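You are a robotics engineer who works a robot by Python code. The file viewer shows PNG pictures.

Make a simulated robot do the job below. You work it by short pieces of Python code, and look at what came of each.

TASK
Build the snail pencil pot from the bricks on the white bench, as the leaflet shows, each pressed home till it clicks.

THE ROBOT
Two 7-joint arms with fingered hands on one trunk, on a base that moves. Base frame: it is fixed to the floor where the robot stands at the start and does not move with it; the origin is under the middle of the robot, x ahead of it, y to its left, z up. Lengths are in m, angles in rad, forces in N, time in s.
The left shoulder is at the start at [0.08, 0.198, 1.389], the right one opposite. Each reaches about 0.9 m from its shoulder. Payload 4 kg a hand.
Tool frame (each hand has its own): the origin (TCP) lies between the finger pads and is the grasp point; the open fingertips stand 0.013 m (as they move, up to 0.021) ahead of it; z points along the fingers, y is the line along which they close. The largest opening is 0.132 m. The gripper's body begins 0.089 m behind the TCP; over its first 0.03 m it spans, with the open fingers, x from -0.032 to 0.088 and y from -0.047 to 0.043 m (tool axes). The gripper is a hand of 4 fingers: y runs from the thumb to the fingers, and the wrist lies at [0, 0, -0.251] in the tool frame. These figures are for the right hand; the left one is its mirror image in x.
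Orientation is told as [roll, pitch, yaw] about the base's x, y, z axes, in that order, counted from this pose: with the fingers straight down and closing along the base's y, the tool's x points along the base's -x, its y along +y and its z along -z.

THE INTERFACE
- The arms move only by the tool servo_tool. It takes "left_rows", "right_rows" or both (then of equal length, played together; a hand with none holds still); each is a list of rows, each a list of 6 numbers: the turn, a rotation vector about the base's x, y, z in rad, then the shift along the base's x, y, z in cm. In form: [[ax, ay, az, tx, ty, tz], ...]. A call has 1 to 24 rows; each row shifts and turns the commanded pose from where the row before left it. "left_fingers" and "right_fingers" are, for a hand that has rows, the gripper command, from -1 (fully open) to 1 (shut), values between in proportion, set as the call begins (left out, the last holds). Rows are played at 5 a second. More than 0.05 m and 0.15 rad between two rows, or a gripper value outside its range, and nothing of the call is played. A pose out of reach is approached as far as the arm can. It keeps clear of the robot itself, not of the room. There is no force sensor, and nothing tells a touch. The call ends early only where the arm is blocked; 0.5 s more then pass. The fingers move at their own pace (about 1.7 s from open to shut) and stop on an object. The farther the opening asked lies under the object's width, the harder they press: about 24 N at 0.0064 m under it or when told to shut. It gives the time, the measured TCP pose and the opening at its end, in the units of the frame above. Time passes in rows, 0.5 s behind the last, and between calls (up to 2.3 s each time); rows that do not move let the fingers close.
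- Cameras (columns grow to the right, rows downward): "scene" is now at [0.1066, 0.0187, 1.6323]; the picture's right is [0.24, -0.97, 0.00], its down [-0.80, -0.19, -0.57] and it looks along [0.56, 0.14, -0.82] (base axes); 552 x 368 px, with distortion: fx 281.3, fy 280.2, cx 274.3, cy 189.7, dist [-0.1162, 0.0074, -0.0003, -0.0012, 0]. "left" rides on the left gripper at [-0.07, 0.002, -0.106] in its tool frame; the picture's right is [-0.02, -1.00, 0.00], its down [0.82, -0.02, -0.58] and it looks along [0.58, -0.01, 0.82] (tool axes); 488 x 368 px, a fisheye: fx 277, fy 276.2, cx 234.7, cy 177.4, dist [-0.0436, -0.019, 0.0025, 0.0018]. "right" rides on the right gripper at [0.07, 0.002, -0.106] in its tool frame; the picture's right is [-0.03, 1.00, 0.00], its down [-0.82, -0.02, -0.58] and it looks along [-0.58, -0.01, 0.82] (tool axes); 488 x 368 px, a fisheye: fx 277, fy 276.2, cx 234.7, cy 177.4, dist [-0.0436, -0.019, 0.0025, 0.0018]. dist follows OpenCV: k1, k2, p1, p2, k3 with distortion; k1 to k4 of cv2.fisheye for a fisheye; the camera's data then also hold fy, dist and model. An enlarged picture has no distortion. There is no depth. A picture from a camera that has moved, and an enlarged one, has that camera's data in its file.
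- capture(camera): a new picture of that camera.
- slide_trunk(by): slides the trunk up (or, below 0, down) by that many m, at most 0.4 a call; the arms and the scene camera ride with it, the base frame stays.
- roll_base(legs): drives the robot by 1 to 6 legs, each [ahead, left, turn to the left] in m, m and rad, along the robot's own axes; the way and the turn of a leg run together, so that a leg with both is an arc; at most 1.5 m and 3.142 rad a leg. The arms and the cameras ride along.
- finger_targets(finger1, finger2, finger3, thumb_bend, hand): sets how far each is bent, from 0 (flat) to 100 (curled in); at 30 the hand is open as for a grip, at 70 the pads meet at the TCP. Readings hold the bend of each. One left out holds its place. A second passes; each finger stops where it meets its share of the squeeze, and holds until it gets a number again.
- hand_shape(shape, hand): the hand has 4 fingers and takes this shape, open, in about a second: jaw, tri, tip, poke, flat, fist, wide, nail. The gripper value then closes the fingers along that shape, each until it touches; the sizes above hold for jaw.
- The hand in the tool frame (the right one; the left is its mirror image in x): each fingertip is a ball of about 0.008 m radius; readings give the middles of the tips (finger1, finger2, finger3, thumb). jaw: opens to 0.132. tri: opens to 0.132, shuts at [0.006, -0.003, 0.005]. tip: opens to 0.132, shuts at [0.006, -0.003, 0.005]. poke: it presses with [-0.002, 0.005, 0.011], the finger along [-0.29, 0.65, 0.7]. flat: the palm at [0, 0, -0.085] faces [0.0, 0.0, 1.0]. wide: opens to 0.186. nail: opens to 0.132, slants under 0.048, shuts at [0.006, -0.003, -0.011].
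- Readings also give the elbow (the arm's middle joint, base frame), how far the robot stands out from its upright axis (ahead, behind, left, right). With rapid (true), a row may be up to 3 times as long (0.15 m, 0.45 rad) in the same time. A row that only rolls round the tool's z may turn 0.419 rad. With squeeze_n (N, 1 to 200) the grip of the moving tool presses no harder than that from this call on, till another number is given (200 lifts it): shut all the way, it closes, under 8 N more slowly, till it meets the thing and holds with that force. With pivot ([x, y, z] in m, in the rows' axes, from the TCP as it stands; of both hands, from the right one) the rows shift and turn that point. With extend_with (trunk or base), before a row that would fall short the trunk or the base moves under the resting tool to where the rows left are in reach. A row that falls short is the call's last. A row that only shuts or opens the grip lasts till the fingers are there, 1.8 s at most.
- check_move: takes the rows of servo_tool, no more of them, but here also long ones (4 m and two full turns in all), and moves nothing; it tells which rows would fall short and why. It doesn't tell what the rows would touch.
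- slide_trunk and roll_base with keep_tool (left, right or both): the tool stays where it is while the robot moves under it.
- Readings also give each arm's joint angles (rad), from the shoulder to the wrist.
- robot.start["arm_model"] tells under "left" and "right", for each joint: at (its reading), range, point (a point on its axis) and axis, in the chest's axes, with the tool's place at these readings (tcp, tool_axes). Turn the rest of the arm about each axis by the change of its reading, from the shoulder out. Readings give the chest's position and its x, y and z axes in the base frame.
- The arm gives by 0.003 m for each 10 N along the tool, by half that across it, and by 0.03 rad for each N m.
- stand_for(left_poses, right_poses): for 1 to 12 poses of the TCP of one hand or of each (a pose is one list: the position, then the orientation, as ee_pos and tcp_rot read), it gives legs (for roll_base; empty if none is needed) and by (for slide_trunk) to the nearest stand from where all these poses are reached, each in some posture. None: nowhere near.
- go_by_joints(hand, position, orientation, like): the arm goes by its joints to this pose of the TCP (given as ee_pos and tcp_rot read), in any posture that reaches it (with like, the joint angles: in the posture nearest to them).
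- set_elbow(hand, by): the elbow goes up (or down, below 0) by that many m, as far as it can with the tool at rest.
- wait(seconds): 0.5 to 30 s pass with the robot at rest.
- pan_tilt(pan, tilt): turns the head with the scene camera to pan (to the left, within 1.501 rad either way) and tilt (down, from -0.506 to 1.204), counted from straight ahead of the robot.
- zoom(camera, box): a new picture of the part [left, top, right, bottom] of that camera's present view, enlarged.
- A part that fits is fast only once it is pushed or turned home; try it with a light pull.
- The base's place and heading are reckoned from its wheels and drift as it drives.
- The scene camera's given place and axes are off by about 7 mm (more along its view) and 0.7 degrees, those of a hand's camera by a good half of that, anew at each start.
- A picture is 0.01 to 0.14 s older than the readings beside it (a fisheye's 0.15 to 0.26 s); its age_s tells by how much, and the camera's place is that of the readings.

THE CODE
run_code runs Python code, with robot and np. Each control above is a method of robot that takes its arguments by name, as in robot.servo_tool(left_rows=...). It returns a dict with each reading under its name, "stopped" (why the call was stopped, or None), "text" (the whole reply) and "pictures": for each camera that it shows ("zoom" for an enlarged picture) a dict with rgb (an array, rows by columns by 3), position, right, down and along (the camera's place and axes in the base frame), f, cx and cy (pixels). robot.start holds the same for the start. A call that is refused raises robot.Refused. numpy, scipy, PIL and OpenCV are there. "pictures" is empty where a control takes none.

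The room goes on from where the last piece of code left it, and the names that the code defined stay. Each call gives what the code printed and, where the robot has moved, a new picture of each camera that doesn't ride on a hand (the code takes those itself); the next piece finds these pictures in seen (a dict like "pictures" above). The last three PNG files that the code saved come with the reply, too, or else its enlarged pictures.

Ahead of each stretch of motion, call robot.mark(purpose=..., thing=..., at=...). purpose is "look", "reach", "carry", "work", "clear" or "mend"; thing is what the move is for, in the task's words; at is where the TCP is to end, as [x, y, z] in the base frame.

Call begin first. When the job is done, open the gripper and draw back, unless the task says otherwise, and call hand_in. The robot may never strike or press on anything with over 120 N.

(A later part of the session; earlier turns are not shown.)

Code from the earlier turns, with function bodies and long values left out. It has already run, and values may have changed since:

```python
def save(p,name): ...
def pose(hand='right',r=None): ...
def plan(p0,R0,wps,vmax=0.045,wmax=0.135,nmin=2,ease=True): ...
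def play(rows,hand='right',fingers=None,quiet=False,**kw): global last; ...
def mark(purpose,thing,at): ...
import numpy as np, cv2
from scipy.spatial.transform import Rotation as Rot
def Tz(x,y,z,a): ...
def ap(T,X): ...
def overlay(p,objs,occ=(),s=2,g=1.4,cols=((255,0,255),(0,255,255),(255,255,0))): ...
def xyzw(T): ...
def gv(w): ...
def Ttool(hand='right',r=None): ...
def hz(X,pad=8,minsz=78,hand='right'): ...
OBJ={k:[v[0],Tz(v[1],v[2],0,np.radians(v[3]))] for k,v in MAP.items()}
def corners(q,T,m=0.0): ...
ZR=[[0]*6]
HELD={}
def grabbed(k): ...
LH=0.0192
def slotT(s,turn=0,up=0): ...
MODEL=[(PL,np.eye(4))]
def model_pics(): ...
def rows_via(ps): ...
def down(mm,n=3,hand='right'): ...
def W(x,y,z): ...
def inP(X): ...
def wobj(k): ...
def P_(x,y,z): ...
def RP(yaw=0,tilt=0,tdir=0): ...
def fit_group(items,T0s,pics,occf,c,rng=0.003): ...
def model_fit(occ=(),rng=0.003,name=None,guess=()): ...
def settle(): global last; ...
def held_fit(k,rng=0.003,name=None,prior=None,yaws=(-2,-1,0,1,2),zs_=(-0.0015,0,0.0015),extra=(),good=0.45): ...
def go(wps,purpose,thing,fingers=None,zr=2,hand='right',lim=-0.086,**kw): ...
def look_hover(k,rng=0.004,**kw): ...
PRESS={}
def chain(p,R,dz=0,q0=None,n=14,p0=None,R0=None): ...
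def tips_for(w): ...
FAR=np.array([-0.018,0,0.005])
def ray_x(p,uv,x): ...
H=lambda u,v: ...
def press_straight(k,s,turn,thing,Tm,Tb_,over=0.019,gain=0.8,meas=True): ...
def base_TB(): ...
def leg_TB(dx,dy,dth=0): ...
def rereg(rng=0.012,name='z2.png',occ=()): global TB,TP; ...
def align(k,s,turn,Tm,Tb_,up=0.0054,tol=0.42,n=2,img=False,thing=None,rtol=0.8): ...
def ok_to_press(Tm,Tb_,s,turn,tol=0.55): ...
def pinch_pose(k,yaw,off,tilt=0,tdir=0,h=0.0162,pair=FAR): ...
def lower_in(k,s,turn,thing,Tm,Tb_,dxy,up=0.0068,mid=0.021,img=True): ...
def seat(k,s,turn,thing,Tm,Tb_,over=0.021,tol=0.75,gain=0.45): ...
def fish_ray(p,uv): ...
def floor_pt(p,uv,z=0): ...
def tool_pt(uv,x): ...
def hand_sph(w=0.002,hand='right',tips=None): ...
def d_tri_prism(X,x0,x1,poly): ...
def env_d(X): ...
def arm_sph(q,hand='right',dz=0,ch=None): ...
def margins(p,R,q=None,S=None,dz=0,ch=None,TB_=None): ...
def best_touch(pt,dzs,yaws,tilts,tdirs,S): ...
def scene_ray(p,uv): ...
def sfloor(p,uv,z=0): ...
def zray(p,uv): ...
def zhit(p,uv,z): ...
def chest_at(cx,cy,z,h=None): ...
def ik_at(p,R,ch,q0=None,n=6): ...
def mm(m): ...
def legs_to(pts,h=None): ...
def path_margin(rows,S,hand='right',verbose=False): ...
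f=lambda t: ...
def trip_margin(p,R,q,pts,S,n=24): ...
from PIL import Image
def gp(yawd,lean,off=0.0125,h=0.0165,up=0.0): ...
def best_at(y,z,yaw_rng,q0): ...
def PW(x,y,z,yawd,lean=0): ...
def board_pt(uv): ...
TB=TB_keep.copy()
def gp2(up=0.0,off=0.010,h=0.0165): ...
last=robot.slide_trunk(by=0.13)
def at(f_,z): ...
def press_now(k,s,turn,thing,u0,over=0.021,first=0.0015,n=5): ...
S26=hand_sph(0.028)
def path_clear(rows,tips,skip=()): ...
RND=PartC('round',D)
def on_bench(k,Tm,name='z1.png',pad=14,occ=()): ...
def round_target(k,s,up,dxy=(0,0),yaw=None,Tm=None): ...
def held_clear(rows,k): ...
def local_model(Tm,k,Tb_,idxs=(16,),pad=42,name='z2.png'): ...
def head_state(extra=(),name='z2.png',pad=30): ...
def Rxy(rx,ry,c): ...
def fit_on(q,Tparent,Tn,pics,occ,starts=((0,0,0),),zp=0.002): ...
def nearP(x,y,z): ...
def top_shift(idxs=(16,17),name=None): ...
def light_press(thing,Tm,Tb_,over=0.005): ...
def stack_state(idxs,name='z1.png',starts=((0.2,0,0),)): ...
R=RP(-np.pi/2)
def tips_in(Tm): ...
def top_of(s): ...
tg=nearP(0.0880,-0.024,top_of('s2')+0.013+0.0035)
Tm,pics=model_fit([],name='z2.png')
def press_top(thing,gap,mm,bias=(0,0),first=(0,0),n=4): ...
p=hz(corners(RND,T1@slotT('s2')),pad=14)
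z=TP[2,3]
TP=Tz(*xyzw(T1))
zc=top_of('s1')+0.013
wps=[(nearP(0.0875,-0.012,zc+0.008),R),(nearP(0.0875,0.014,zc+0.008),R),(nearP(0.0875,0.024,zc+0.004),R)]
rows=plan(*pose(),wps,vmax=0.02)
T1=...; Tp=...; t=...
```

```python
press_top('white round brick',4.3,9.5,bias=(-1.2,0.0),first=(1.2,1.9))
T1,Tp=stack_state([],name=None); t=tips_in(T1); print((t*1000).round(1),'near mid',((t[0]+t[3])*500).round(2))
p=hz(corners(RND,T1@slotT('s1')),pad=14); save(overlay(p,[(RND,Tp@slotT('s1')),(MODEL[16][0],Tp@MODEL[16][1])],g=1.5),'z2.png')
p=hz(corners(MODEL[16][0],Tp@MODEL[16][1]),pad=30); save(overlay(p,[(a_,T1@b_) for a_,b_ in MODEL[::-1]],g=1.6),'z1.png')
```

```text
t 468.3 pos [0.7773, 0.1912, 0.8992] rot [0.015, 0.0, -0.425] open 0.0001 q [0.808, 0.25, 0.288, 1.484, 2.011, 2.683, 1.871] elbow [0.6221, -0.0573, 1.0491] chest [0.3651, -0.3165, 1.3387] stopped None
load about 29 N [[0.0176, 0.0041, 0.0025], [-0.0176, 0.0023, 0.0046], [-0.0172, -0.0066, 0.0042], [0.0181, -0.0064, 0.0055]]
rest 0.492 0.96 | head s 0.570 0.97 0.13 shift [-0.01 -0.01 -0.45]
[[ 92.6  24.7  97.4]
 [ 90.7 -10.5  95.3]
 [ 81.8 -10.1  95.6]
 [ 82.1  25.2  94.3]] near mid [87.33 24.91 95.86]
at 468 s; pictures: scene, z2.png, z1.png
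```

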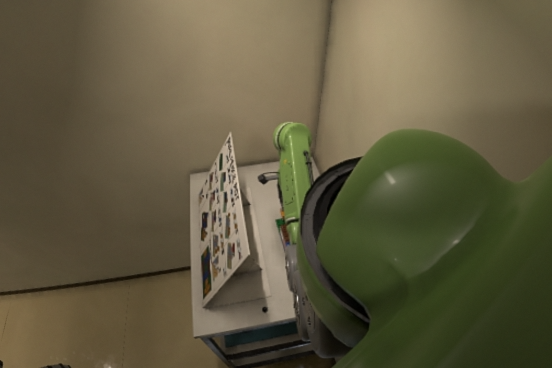

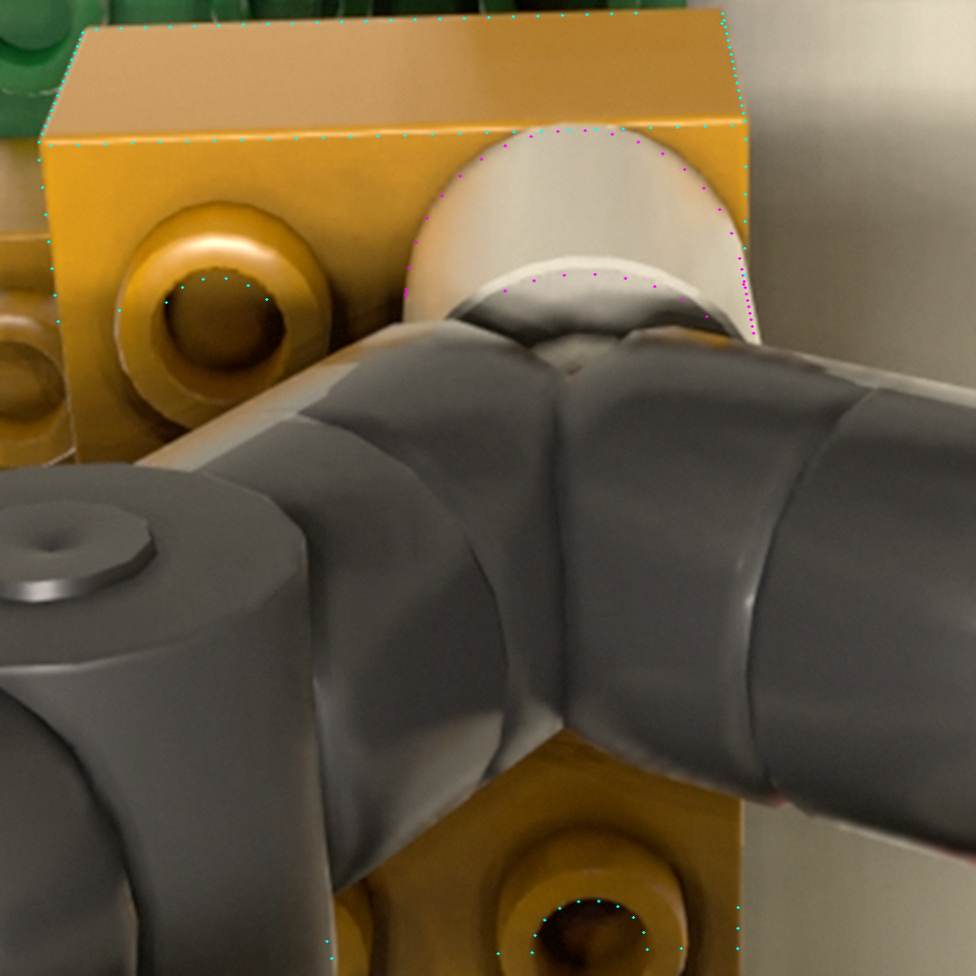

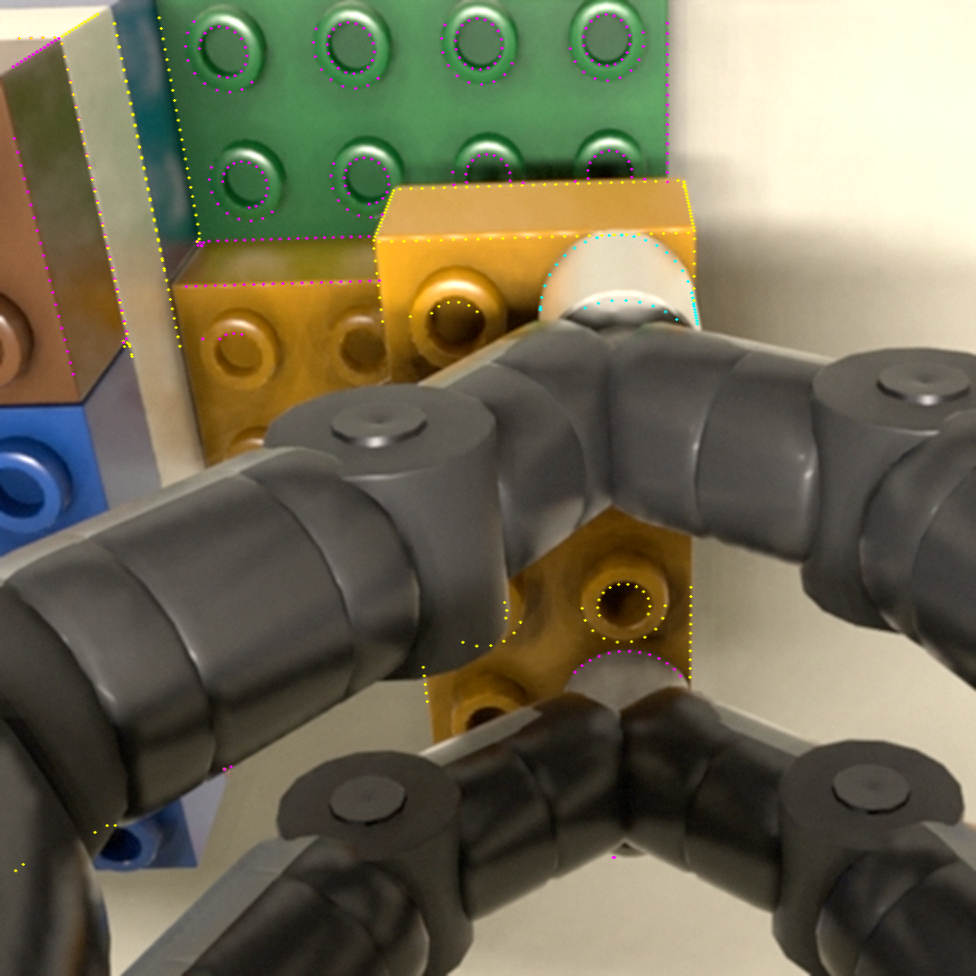

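```python
def nudge(dx,dy,dz,n=2):
    d=TP[:3,:3]@np.array([dx,dy,dz])/10/n; z0=pose()[0][2]; play([[0,0,0,*map(float,d)]]*n+ZR*2); PRESS['defl']+=-dz/1000-(z0-pose()[0][2]); print('load %.0f'%(PRESS['defl']*1000/0.3))
def view_s(sn):
    global T1,Tp
    pics=model_pics(); c=pose()[0]*[1,1,0]+[0,0,TP[2,3]]
    sm,T1,i2=fit_group(MODEL[:16],[TP],pics,lambda T:[(a_,T@b_) for a_,b_ in MODEL[16:]],c); t=tips_in(T1); print('rest %.3f'%sm,'plate moved',(ap(np.linalg.inv(TP),T1[None,:3,3])[0]*1000).round(2),'near mid',((t[0]+t[3])*500).round(2))
    p=hz(corners(RND,T1@slotT(sn)),pad=14); save(overlay(p,[(a_,T1@b_) for a_,b_ in MODEL[::-1]],g=1.5,cols=[(255,0,255)]*30),'z2.png')
    p=hz(corners(MODEL[16][0],T1@MODEL[16][1]),pad=30); save(overlay(p,[(a_,T1@b_) for a_,b_ in MODEL[::-1]],g=1.6),'z1.png')
nudge(0,-1.6,-0.8); view_s('s1')
```

```text
t 469.2 pos [0.7775, 0.1914, 0.899] rot [0.014, 0.0, -0.422] open 0.0001 q [0.81, 0.251, 0.286, 1.482, 2.014, 2.681, 1.871] elbow [0.624, -0.0579, 1.0512] chest [0.3646, -0.3165, 1.3386] stopped None
load 31
rest 0.492 plate moved [0.21 0.47 0.24] near mid [87.55 24.83 95.73]
at 469 s; pictures: scene, z2.png, z1.png
```

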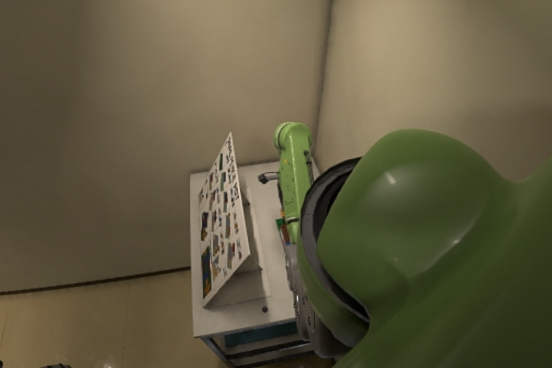

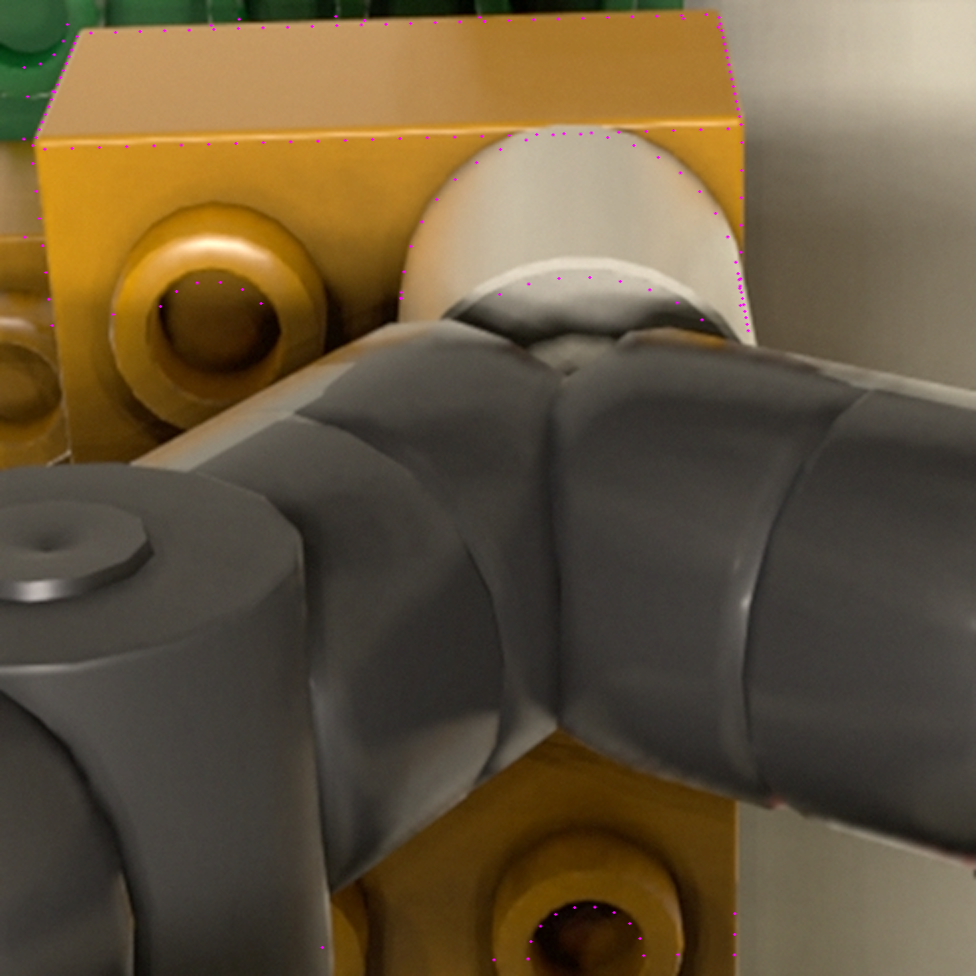

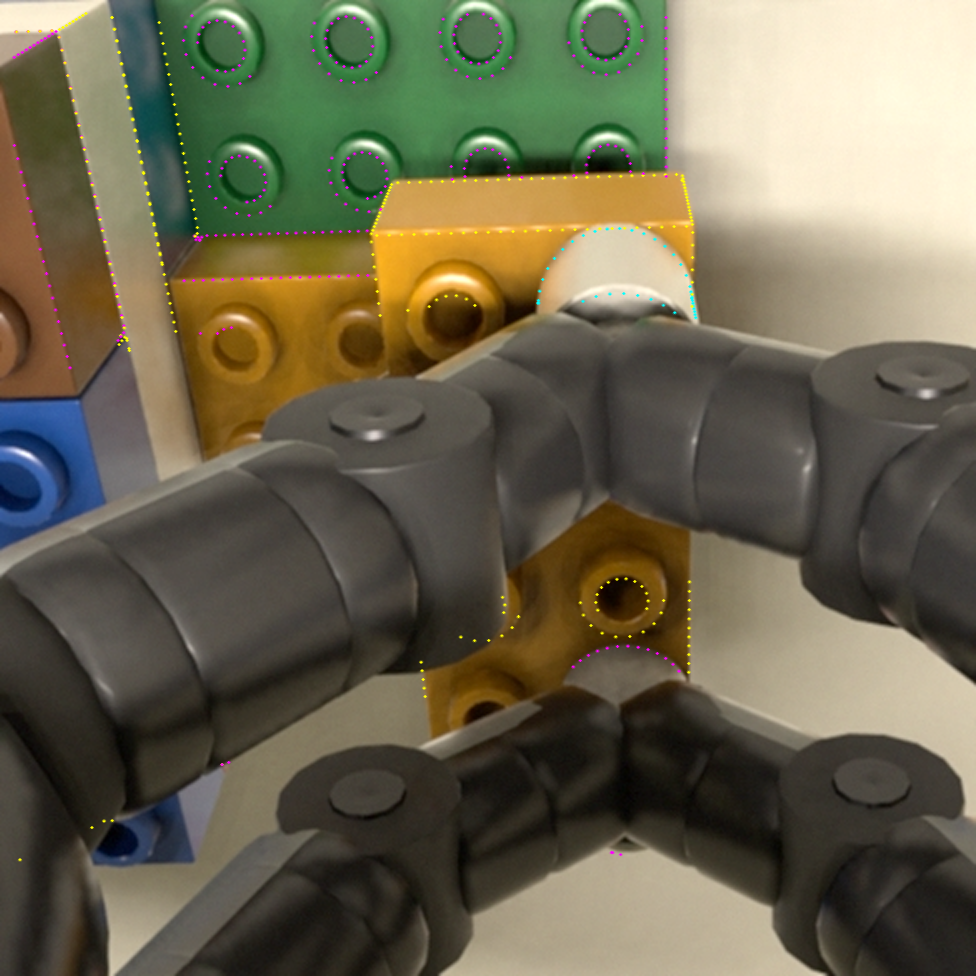

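```python
nudge(0,-2.0,0); view_s('s1')
```

```text
t 470.1 pos [0.7777, 0.1908, 0.8987] rot [0.016, 0.005, -0.423] open 0.0001 q [0.813, 0.253, 0.286, 1.48, 2.018, 2.683, 1.868] elbow [0.6237, -0.0602, 1.0498] chest [0.362, -0.3179, 1.3388] stopped None
load 30
rest 0.498 plate moved [-0.16  0.89 -0.29] near mid [87.64 24.41 95.8 ]
at 470 s; pictures: scene, z2.png, z1.png
```

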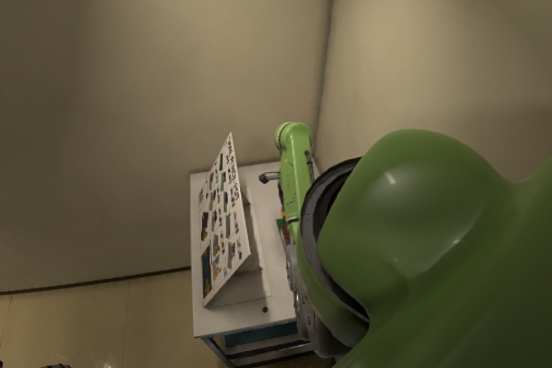

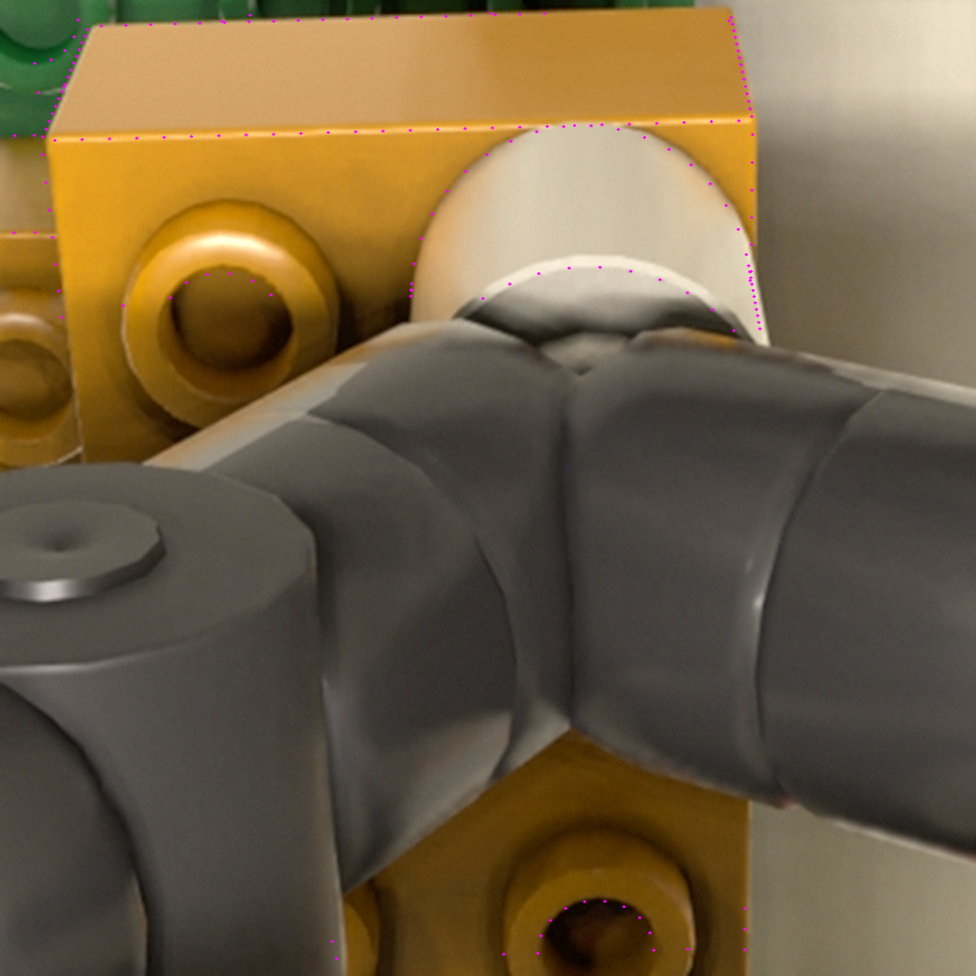

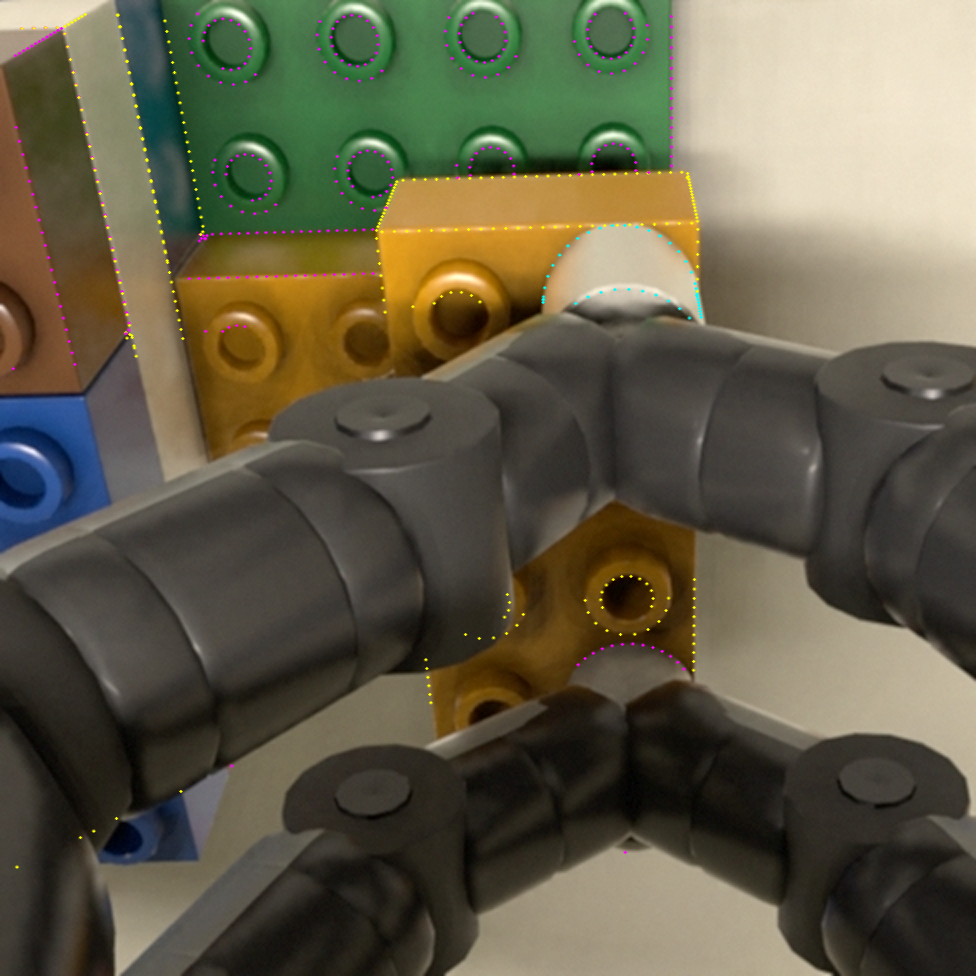

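```python
nudge(-0.3,-1.8,-0.3); view_s('s1')
```

```text
t 471.0 pos [0.7806, 0.1891, 0.8996] rot [0.013, 0.005, -0.425] open 0.0001 q [0.819, 0.251, 0.286, 1.48, 2.019, 2.681, 1.864] elbow [0.6237, -0.0602, 1.0498] chest [0.3622, -0.3179, 1.3388] stopped None
load 34
rest 0.495 plate moved [-0.85 -1.92  0.94] near mid [87.55 24.33 95.77]
at 471 s; pictures: scene, z2.png, z1.png
```

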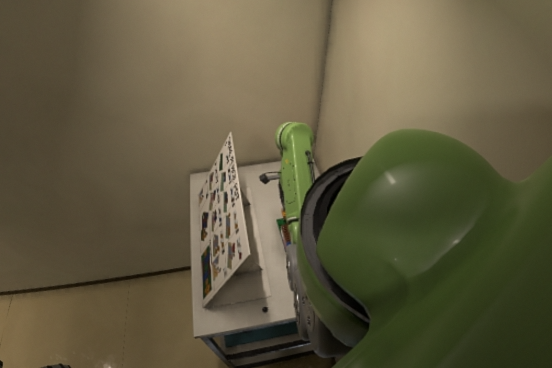

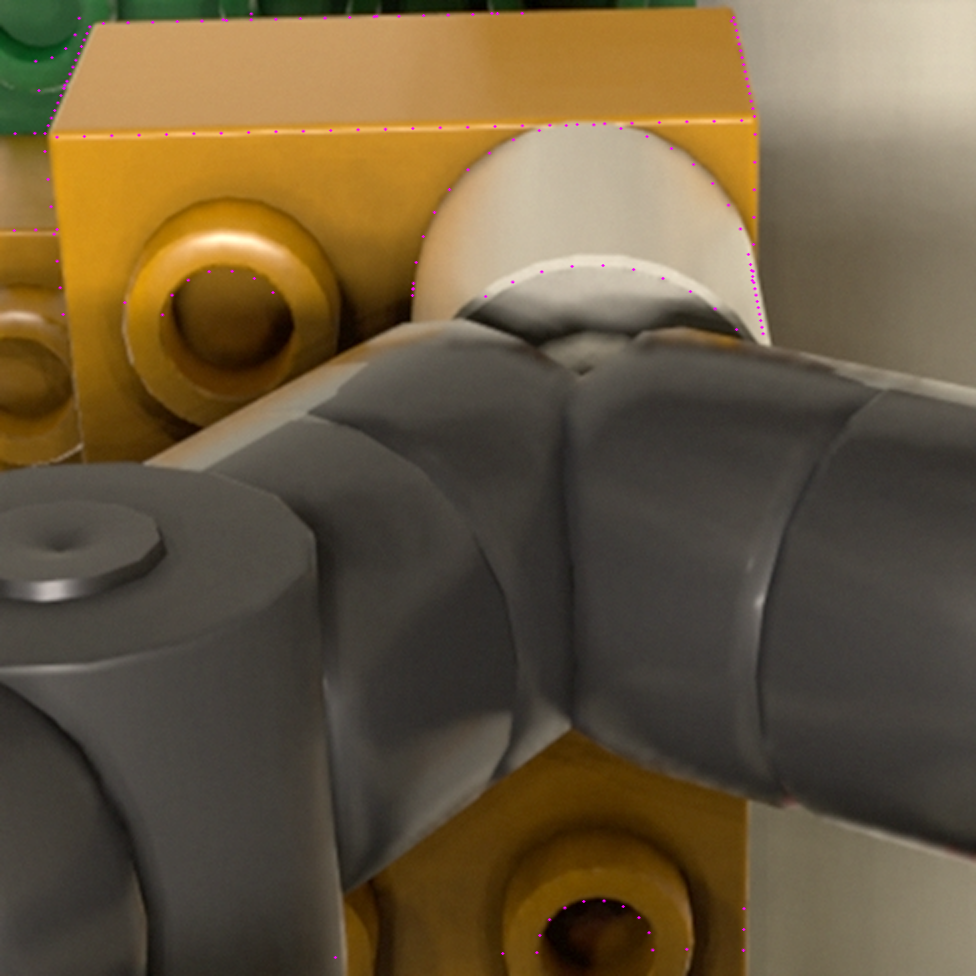

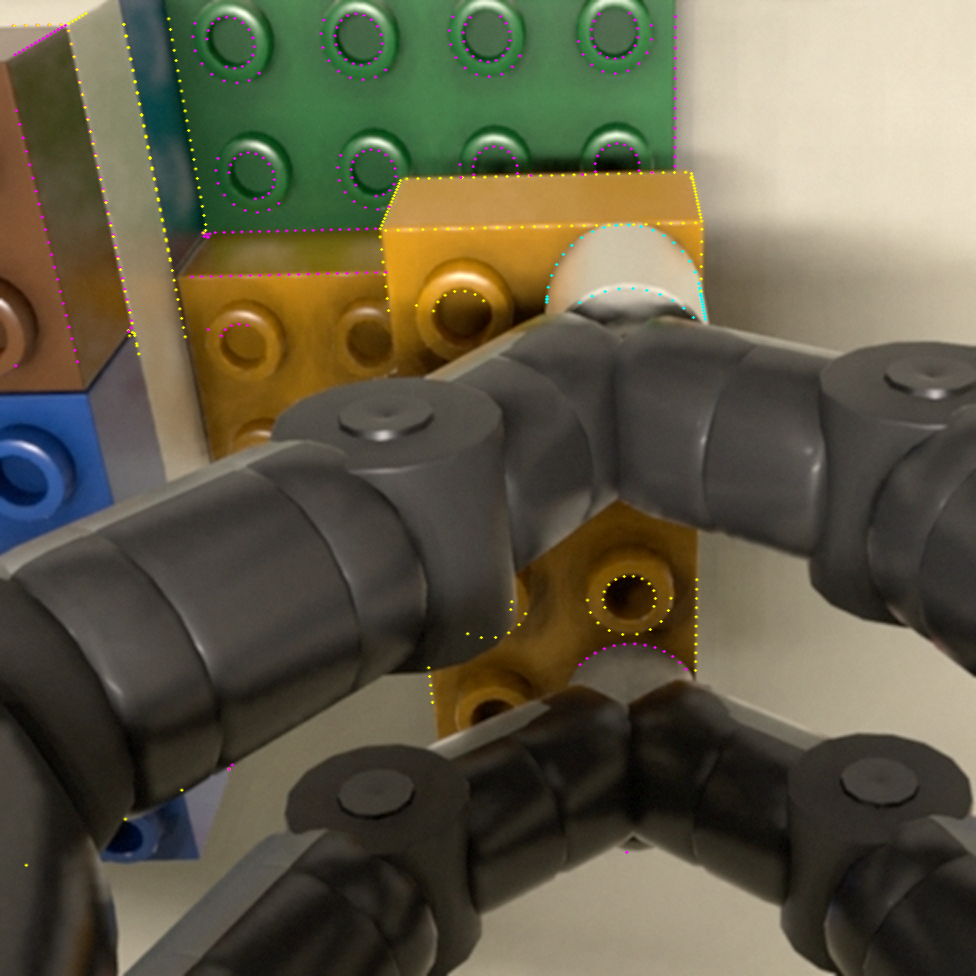

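```python
z=TP[2,3]; TP=Tz(*xyzw(T1)); TP[2,3]=z
mark('clear','white round brick',pose()[0]+[0,0,0.008]); d=TP[:3,:3]@np.array([0,2.4,0])/10/3; up=(PRESS['defl']*1000+3)/10/3
play([[0,0,0,float(d[0]),float(d[1]),float(up)]]*3,quiet=True)
R=RP(-np.pi/2)
wps=[(P_(0.088,-0.002,0.108),R),(P_(0.088,-0.030,0.110),R)]
if go(wps,'reach','black eye',fingers=gv(0.030),vmax=0.02,zr=3):
    T1,Tp=stack_state([17,18],starts=((0.2,0,0),))
```

```text
rows 2 col 0.016 ikerr 0.0000 every row is in reach
t 473.0 pos [0.8121, 0.1722, 0.9106] rot [-0.006, 0.004, -0.424] open 0.0293 q [0.895, 0.246, 0.372, 1.415, 1.934, 2.772, 1.703] elbow [0.6376, -0.0599, 1.0601] chest [0.3663, -0.3154, 1.3382] stopped None
rest 0.526 0.84 | head s 0.532 0.98 0.104 shift [ 0.29  0.14 -0.  ]
s1 s 0.615 gap, tilt x, tilt y [ 0.67 -0.71 -0.06] nominal 0.511
s2 s 0.562 gap, tilt x, tilt y [ 0.55 -0.88  0.42] nominal 0.496
at 473 s; pictures: scene, z1.png
```

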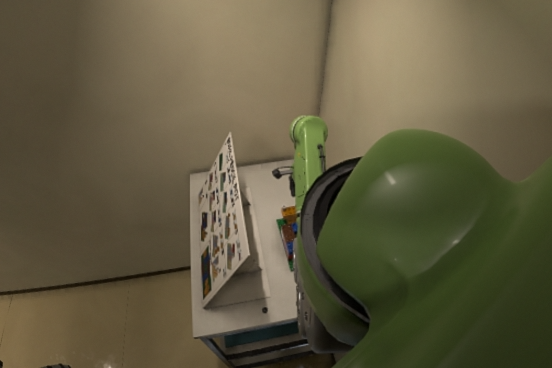

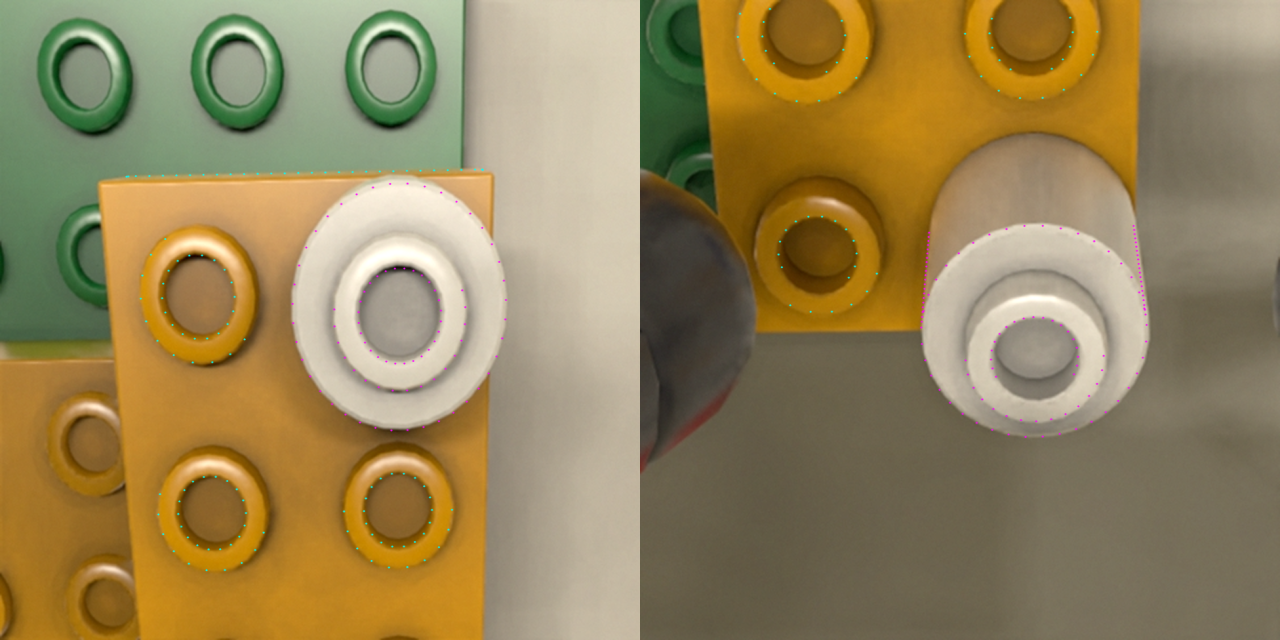

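```python
z=TP[2,3]; TP=Tz(*xyzw(T1)); TP[2,3]=z
k='dot2'; s='e1'; YD=np.radians(-92); LN=np.radians(2.0)
pg,Rg=pinch_pose(k,YD,0,LN,np.radians(90),h=0.0092,pair=FAR); ph=pg+[0,0,0.024]
q_,e1,e2=chain(pg,Rg); print(q_.round(2),e1,margins(pg,Rg,q_,S26))
p0,R0=pose(); print(inP(p0),inP(ph))
wps=[(W(0.213,-0.078,0.098),R0),(W(0.243,-0.102,0.062),Rg),(ph,Rg)]
rows=plan(p0,R0,wps,vmax=0.03); print(path_clear(rows,tips_for(0.030)),path_margin(rows,S26))
```

```text
[ 0.99  0.68 -0.05  0.97  2.53  1.97  2.24] 1.3931279378036912e-06 {'board': (100.6, 80), 'gusset': (120.1, 81), 'wall': (9.5, 67), 'bench': (1.2, 12)}
[ 0.1819 -0.0471  0.1115] [ 0.2521 -0.1077  0.0388]
(np.float64(5.3), 1, ('th', 'M18', np.float64(5.3))) (9.5, 4, {'board': (100.0, 80), 'gusset': (120.1, 81), 'wall': (9.5, 67), 'bench': (25.2, 12)})
at 473 s; pictures: none, as the robot has not moved
```

```python
LN=np.radians(1.5); pg,Rg=pinch_pose(k,YD,0,LN,np.radians(90),h=0.0092,pair=FAR); ph=pg+[0,0,0.022]
wps=[(W(0.215,-0.080,0.104),R0),(W(0.244,-0.103,0.064),Rg),(ph,Rg)]
if go(wps,'reach','black eye',vmax=0.03):
    print(last['right_fingertips']); look_hover(k)
    pic=robot.capture(camera='right')['pictures']['right']
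    Image.fromarray(np.clip(pic['rgb'].astype(float)*1.2,0,255).astype('uint8')).resize((976,736),Image.LANCZOS).save('a.png')
```

```text
rows 6 col 0.021 ikerr 0.0000 every row is in reach
t 474.7 pos [0.8985, 0.21, 0.8357] rot [0.001, 0.025, -0.491] open 0.0299 q [0.99, 0.661, -0.038, 1.058, 2.464, 2.075, 2.19] elbow [0.6945, -0.022, 1.0918] chest [0.3671, -0.3153, 1.3382] stopped None
[[0.0177, 0.0229, 0.0049], [-0.0181, 0.0229, 0.0051], [-0.0184, -0.0232, 0.0054], [0.0188, -0.023, 0.0053]]
dot2 s 0.413 inl 1.0 moved [ 2.46  0.76 -1.05  0.    0.    0.  ] [ 0.2532 -0.1274 -0.001   0.    ]
  free [ 0.   -0.   -0.01  0.    0.    0.  ]
at 475 s; pictures: scene, z1.png, a.png
```

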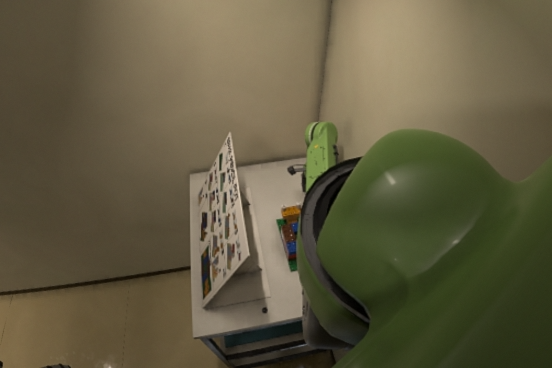

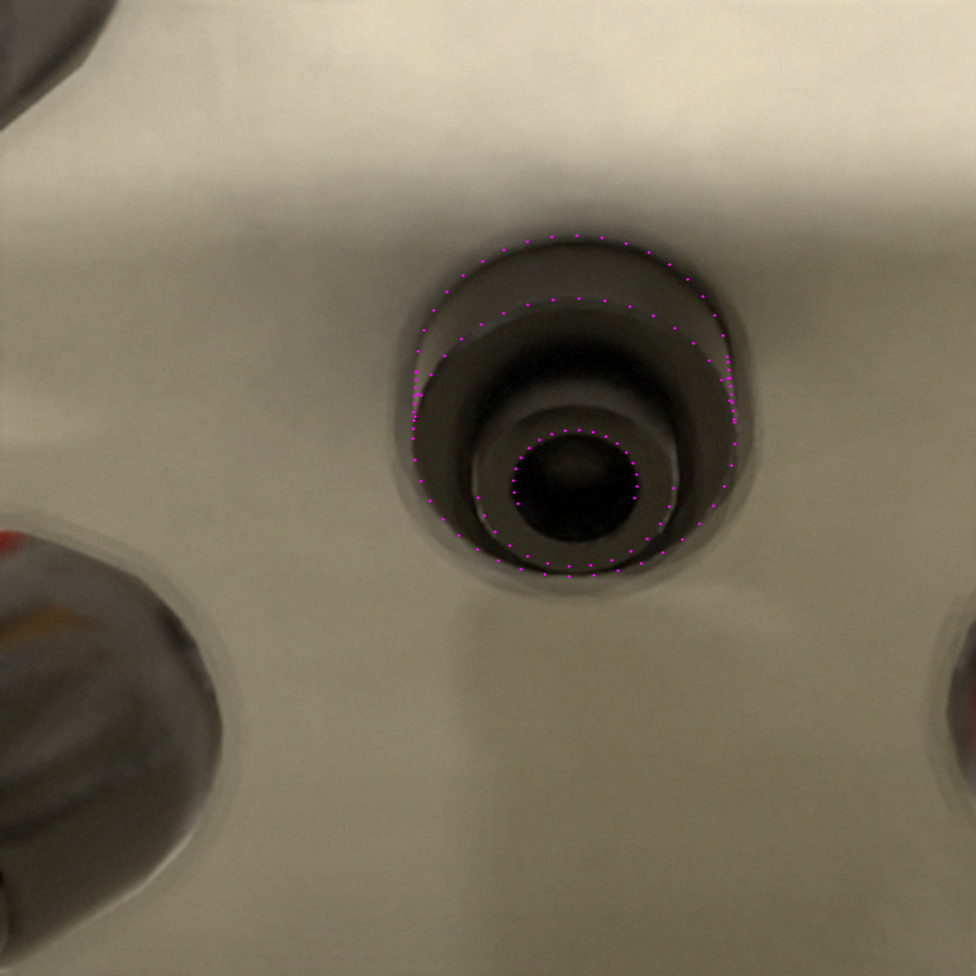

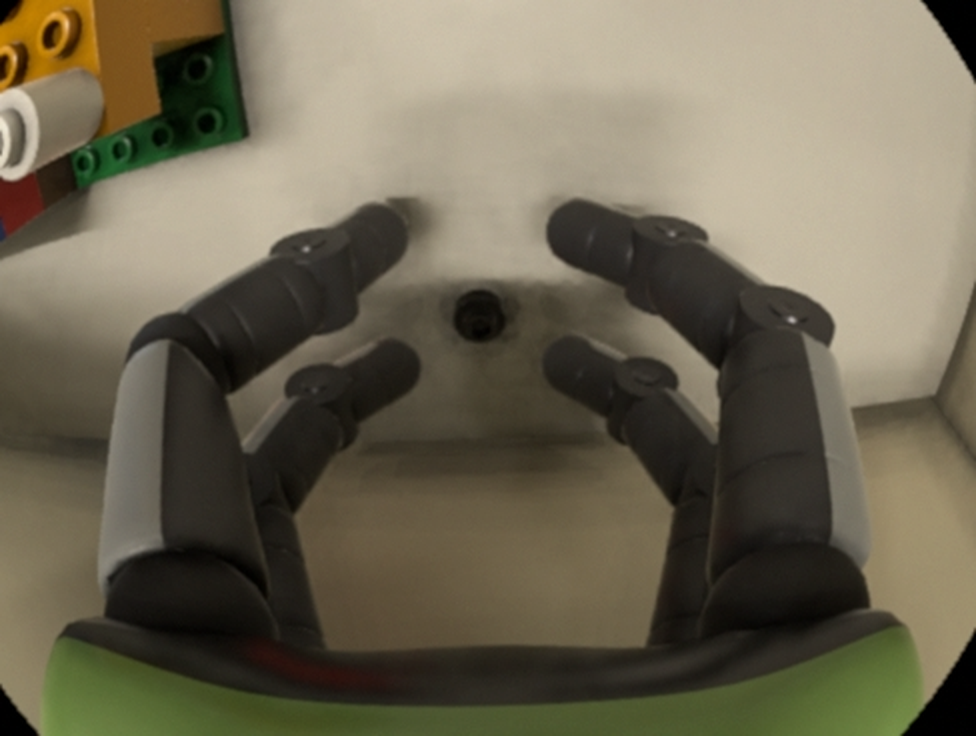

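```python
pz=robot.zoom(camera='right',box=[0,0,128,110])['pictures']['zoom']
Image.fromarray(np.clip(pz['rgb'].astype(float)*1.7,0,255).astype('uint8')).resize((pz['rgb'].shape[1]*2,pz['rgb'].shape[0]*2),Image.LANCZOS).save('z2.png')
pg,Rg=pinch_pose(k,YD,0,LN,np.radians(90),h=0.0086,pair=np.array([-0.0181,0,0.005]))
if go([(pg+[0,0,0.009],Rg),(pg+[0,0,0.002],Rg),(pg,Rg)],'reach','black eye',zr=2,vmax=0.008):
    print((pose()[0]-pg)*1000,last['right_fingertips']); look_hover(k,rng=0.002); print('in tool',(np.linalg.inv(Ttool())@wobj(k)[1])[:3,3]*1000)
```

```text
rows 4 col 0.049 ikerr 0.0000 every row is in reach
t 476.0 pos [0.8993, 0.2083, 0.8146] rot [0.005, 0.021, -0.493] open 0.0301 q [0.991, 0.686, -0.075, 0.997, 2.524, 1.96, 2.248] elbow [0.6968, -0.0186, 1.092] chest [0.3652, -0.3165, 1.34] stopped None
[-0.5636 -1.063   2.5072] [[0.0177, 0.0229, 0.0049], [-0.0181, 0.0229, 0.0051], [-0.0184, -0.0232, 0.0054], [0.0188, -0.023, 0.0053]]
dot2 s 0.396 inl 1.0 moved [-1.44 -0.76  1.93  0.    0.    0.  ] [ 0.2519 -0.1265  0.0009  0.    ]
  free [ 0.14 -0.07 -0.29  0.    0.    0.  ]
in tool [-17.3476  -0.1916  14.283 ]
at 476 s; pictures: scene, z2.png, z1.png
```

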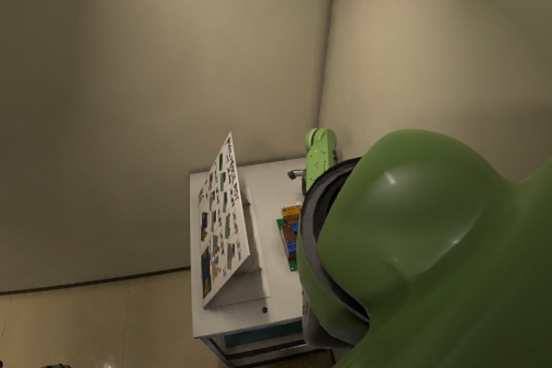

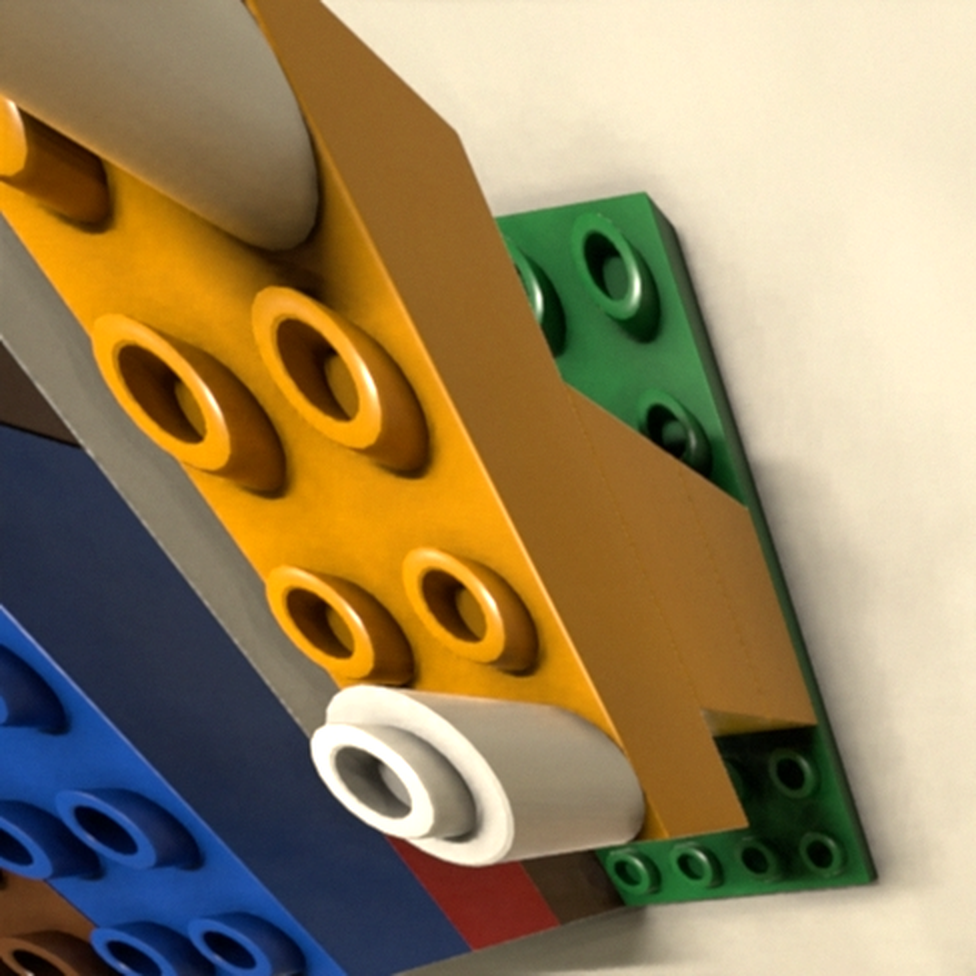

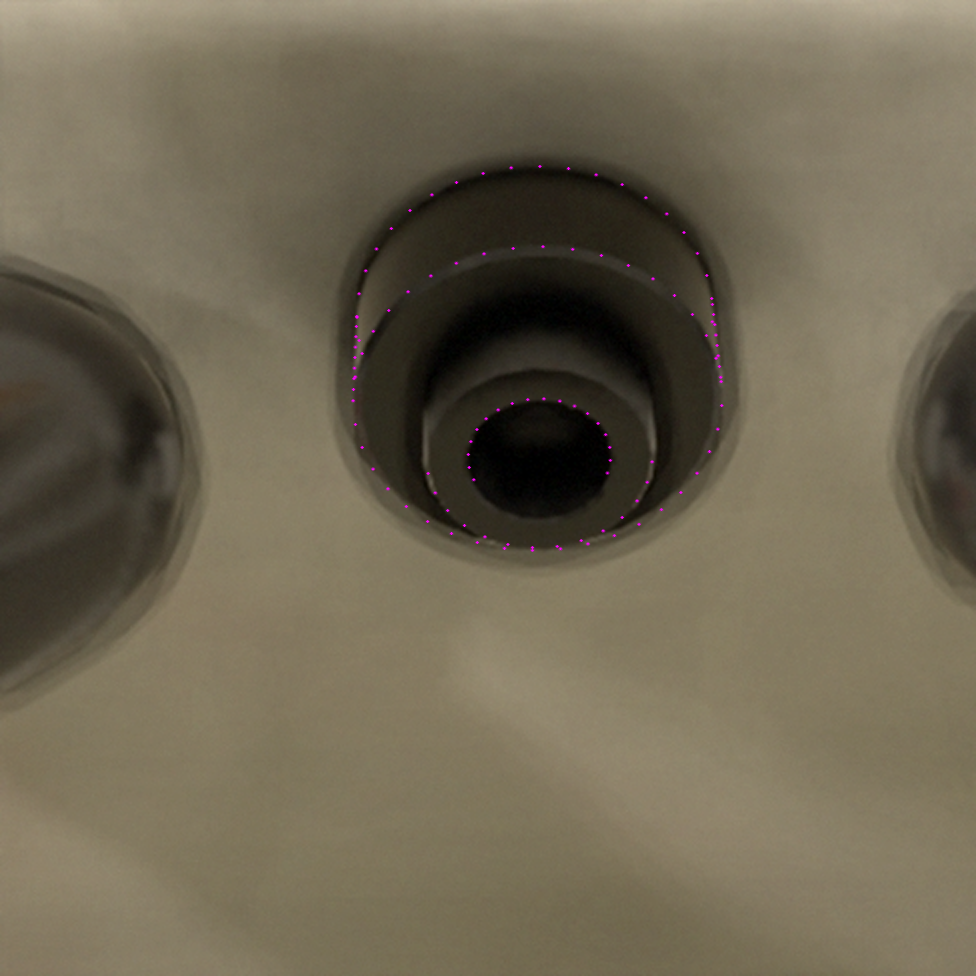

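```python
dv=pose()[1]@np.array([0.05,0,0])
play([[0,0,0,float(dv[0]),float(dv[1]),0.12]],fingers=1,quiet=True,squeeze_n=8); print(last['right_opening'],last['right_fingertips'],last['time'])
settle(); print(last['right_opening'],last['right_fingertips'],inP(pose()[0]))
grabbed(k); print(HELD[k][:3,3]*1000)
p=hz(corners(*wobj(k)),pad=16); Image.fromarray(np.clip(p['rgb'].astype(float)*2.6,0,255).astype('uint8')).resize((976,976),Image.LANCZOS).save('z2.png')
p,T=held_fit(k,name='z1.png',rng=0.0015,zs_=(0,),good=0.3)
```

```text
0.0173 [[0.0183, 0.0159, 0.0048], [-0.018, 0.0183, 0.0046], [-0.0183, -0.0193, 0.0053], [0.0193, -0.0149, 0.005]] 476.7
0.0015 [[0.0175, 0.0085, 0.0062], [-0.0182, 0.0129, 0.0053], [-0.0177, -0.0148, 0.0052], [0.0183, -0.0074, 0.0052]] [ 0.2542 -0.1094  0.0152]
[-17.3681  -1.8479  13.986 ]
held dot2 s 0.446 inl 0.99 rms 0.114 | in tool mm [-16.15  -0.34  13.05] tilt 1.77
at 477 s; pictures: scene, z2.png, z1.png
```

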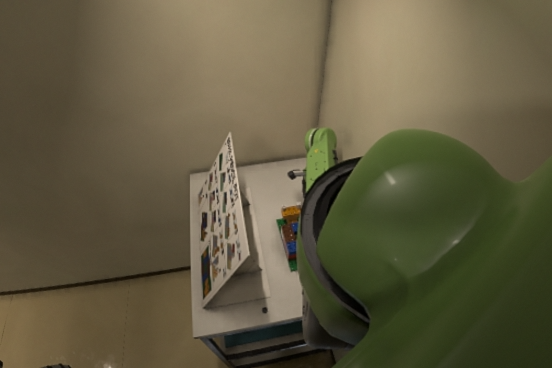

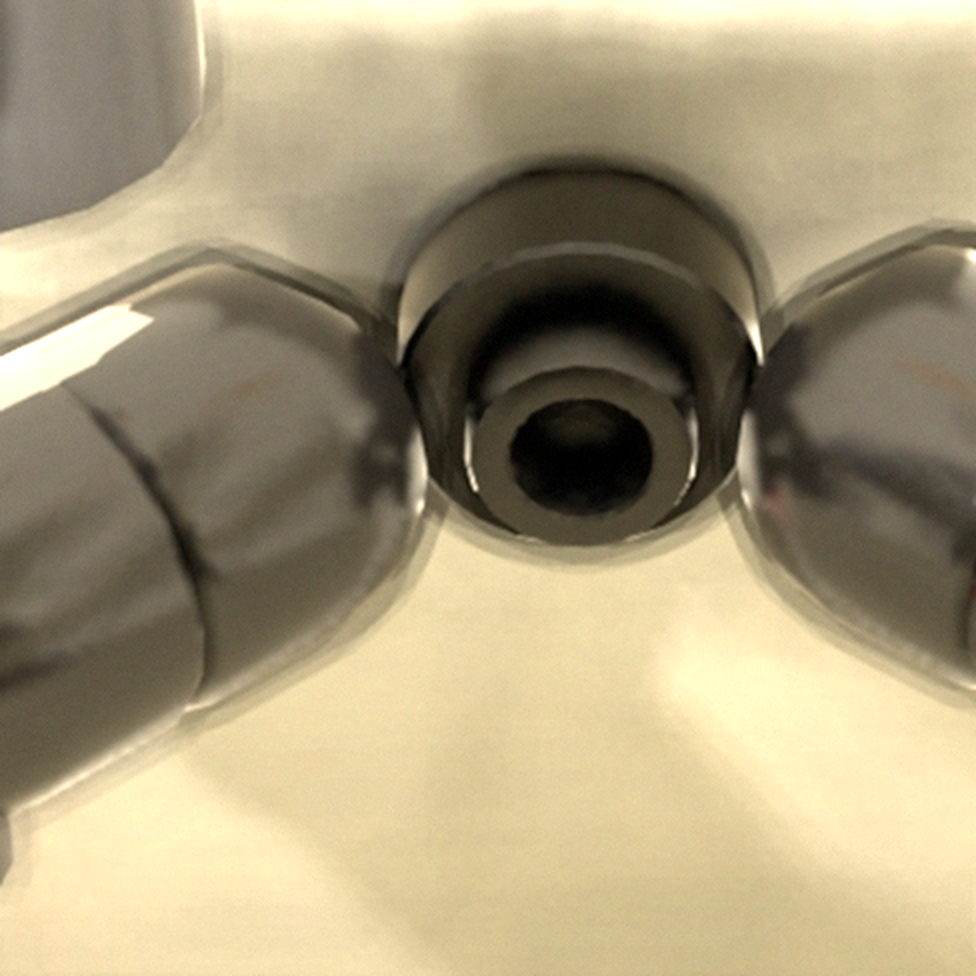

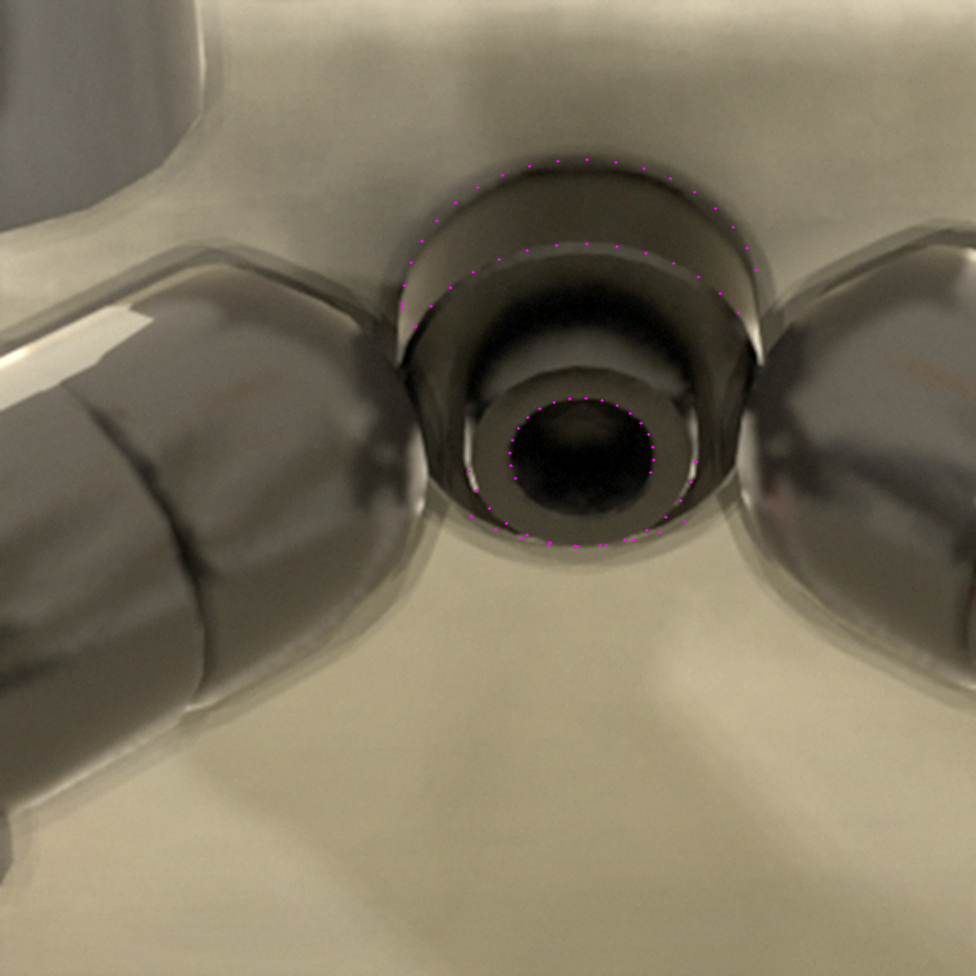

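```python
mark('carry','black eye',P_(0.088,0.042,0.105))
play(down(-1.5,1)+down(-3.5,1)+down(-6,1)+ZR*2); print(last['right_fingertips'])
p=hz(corners(OBJ[k][0],Ttool()@HELD[k]),pad=22); Image.fromarray(np.clip(p['rgb'].astype(float)*2.4,0,255).astype('uint8')).resize((976,976),Image.LANCZOS).save('z2.png')
p,T=held_fit(k,name='z1.png',rng=0.0015,good=0.3); print(np.degrees(Rot.from_matrix(TB[:3,:3].T@T[:3,:3]).as_rotvec()).round(2))
```

```text
t 478.6 pos [0.8986, 0.2077, 0.8239] rot [0.004, 0.022, -0.491] open 0.0032 q [0.991, 0.674, -0.056, 1.023, 2.498, 2.012, 2.22] elbow [0.6959, -0.0238, 1.0926] chest [0.3659, -0.3151, 1.3376] stopped None
[[0.0182, 0.0064, 0.0041], [-0.0185, 0.0094, 0.0037], [-0.0178, -0.0115, 0.003], [0.0191, -0.0059, 0.0039]]
held dot2 s 0.322 inl 0.94 rms 0.101 | in tool mm [-15.61  -0.69  15.76] tilt 2.74
[ 2.47 -1.2   0.44]
at 479 s; pictures: scene, z2.png, z1.png
```

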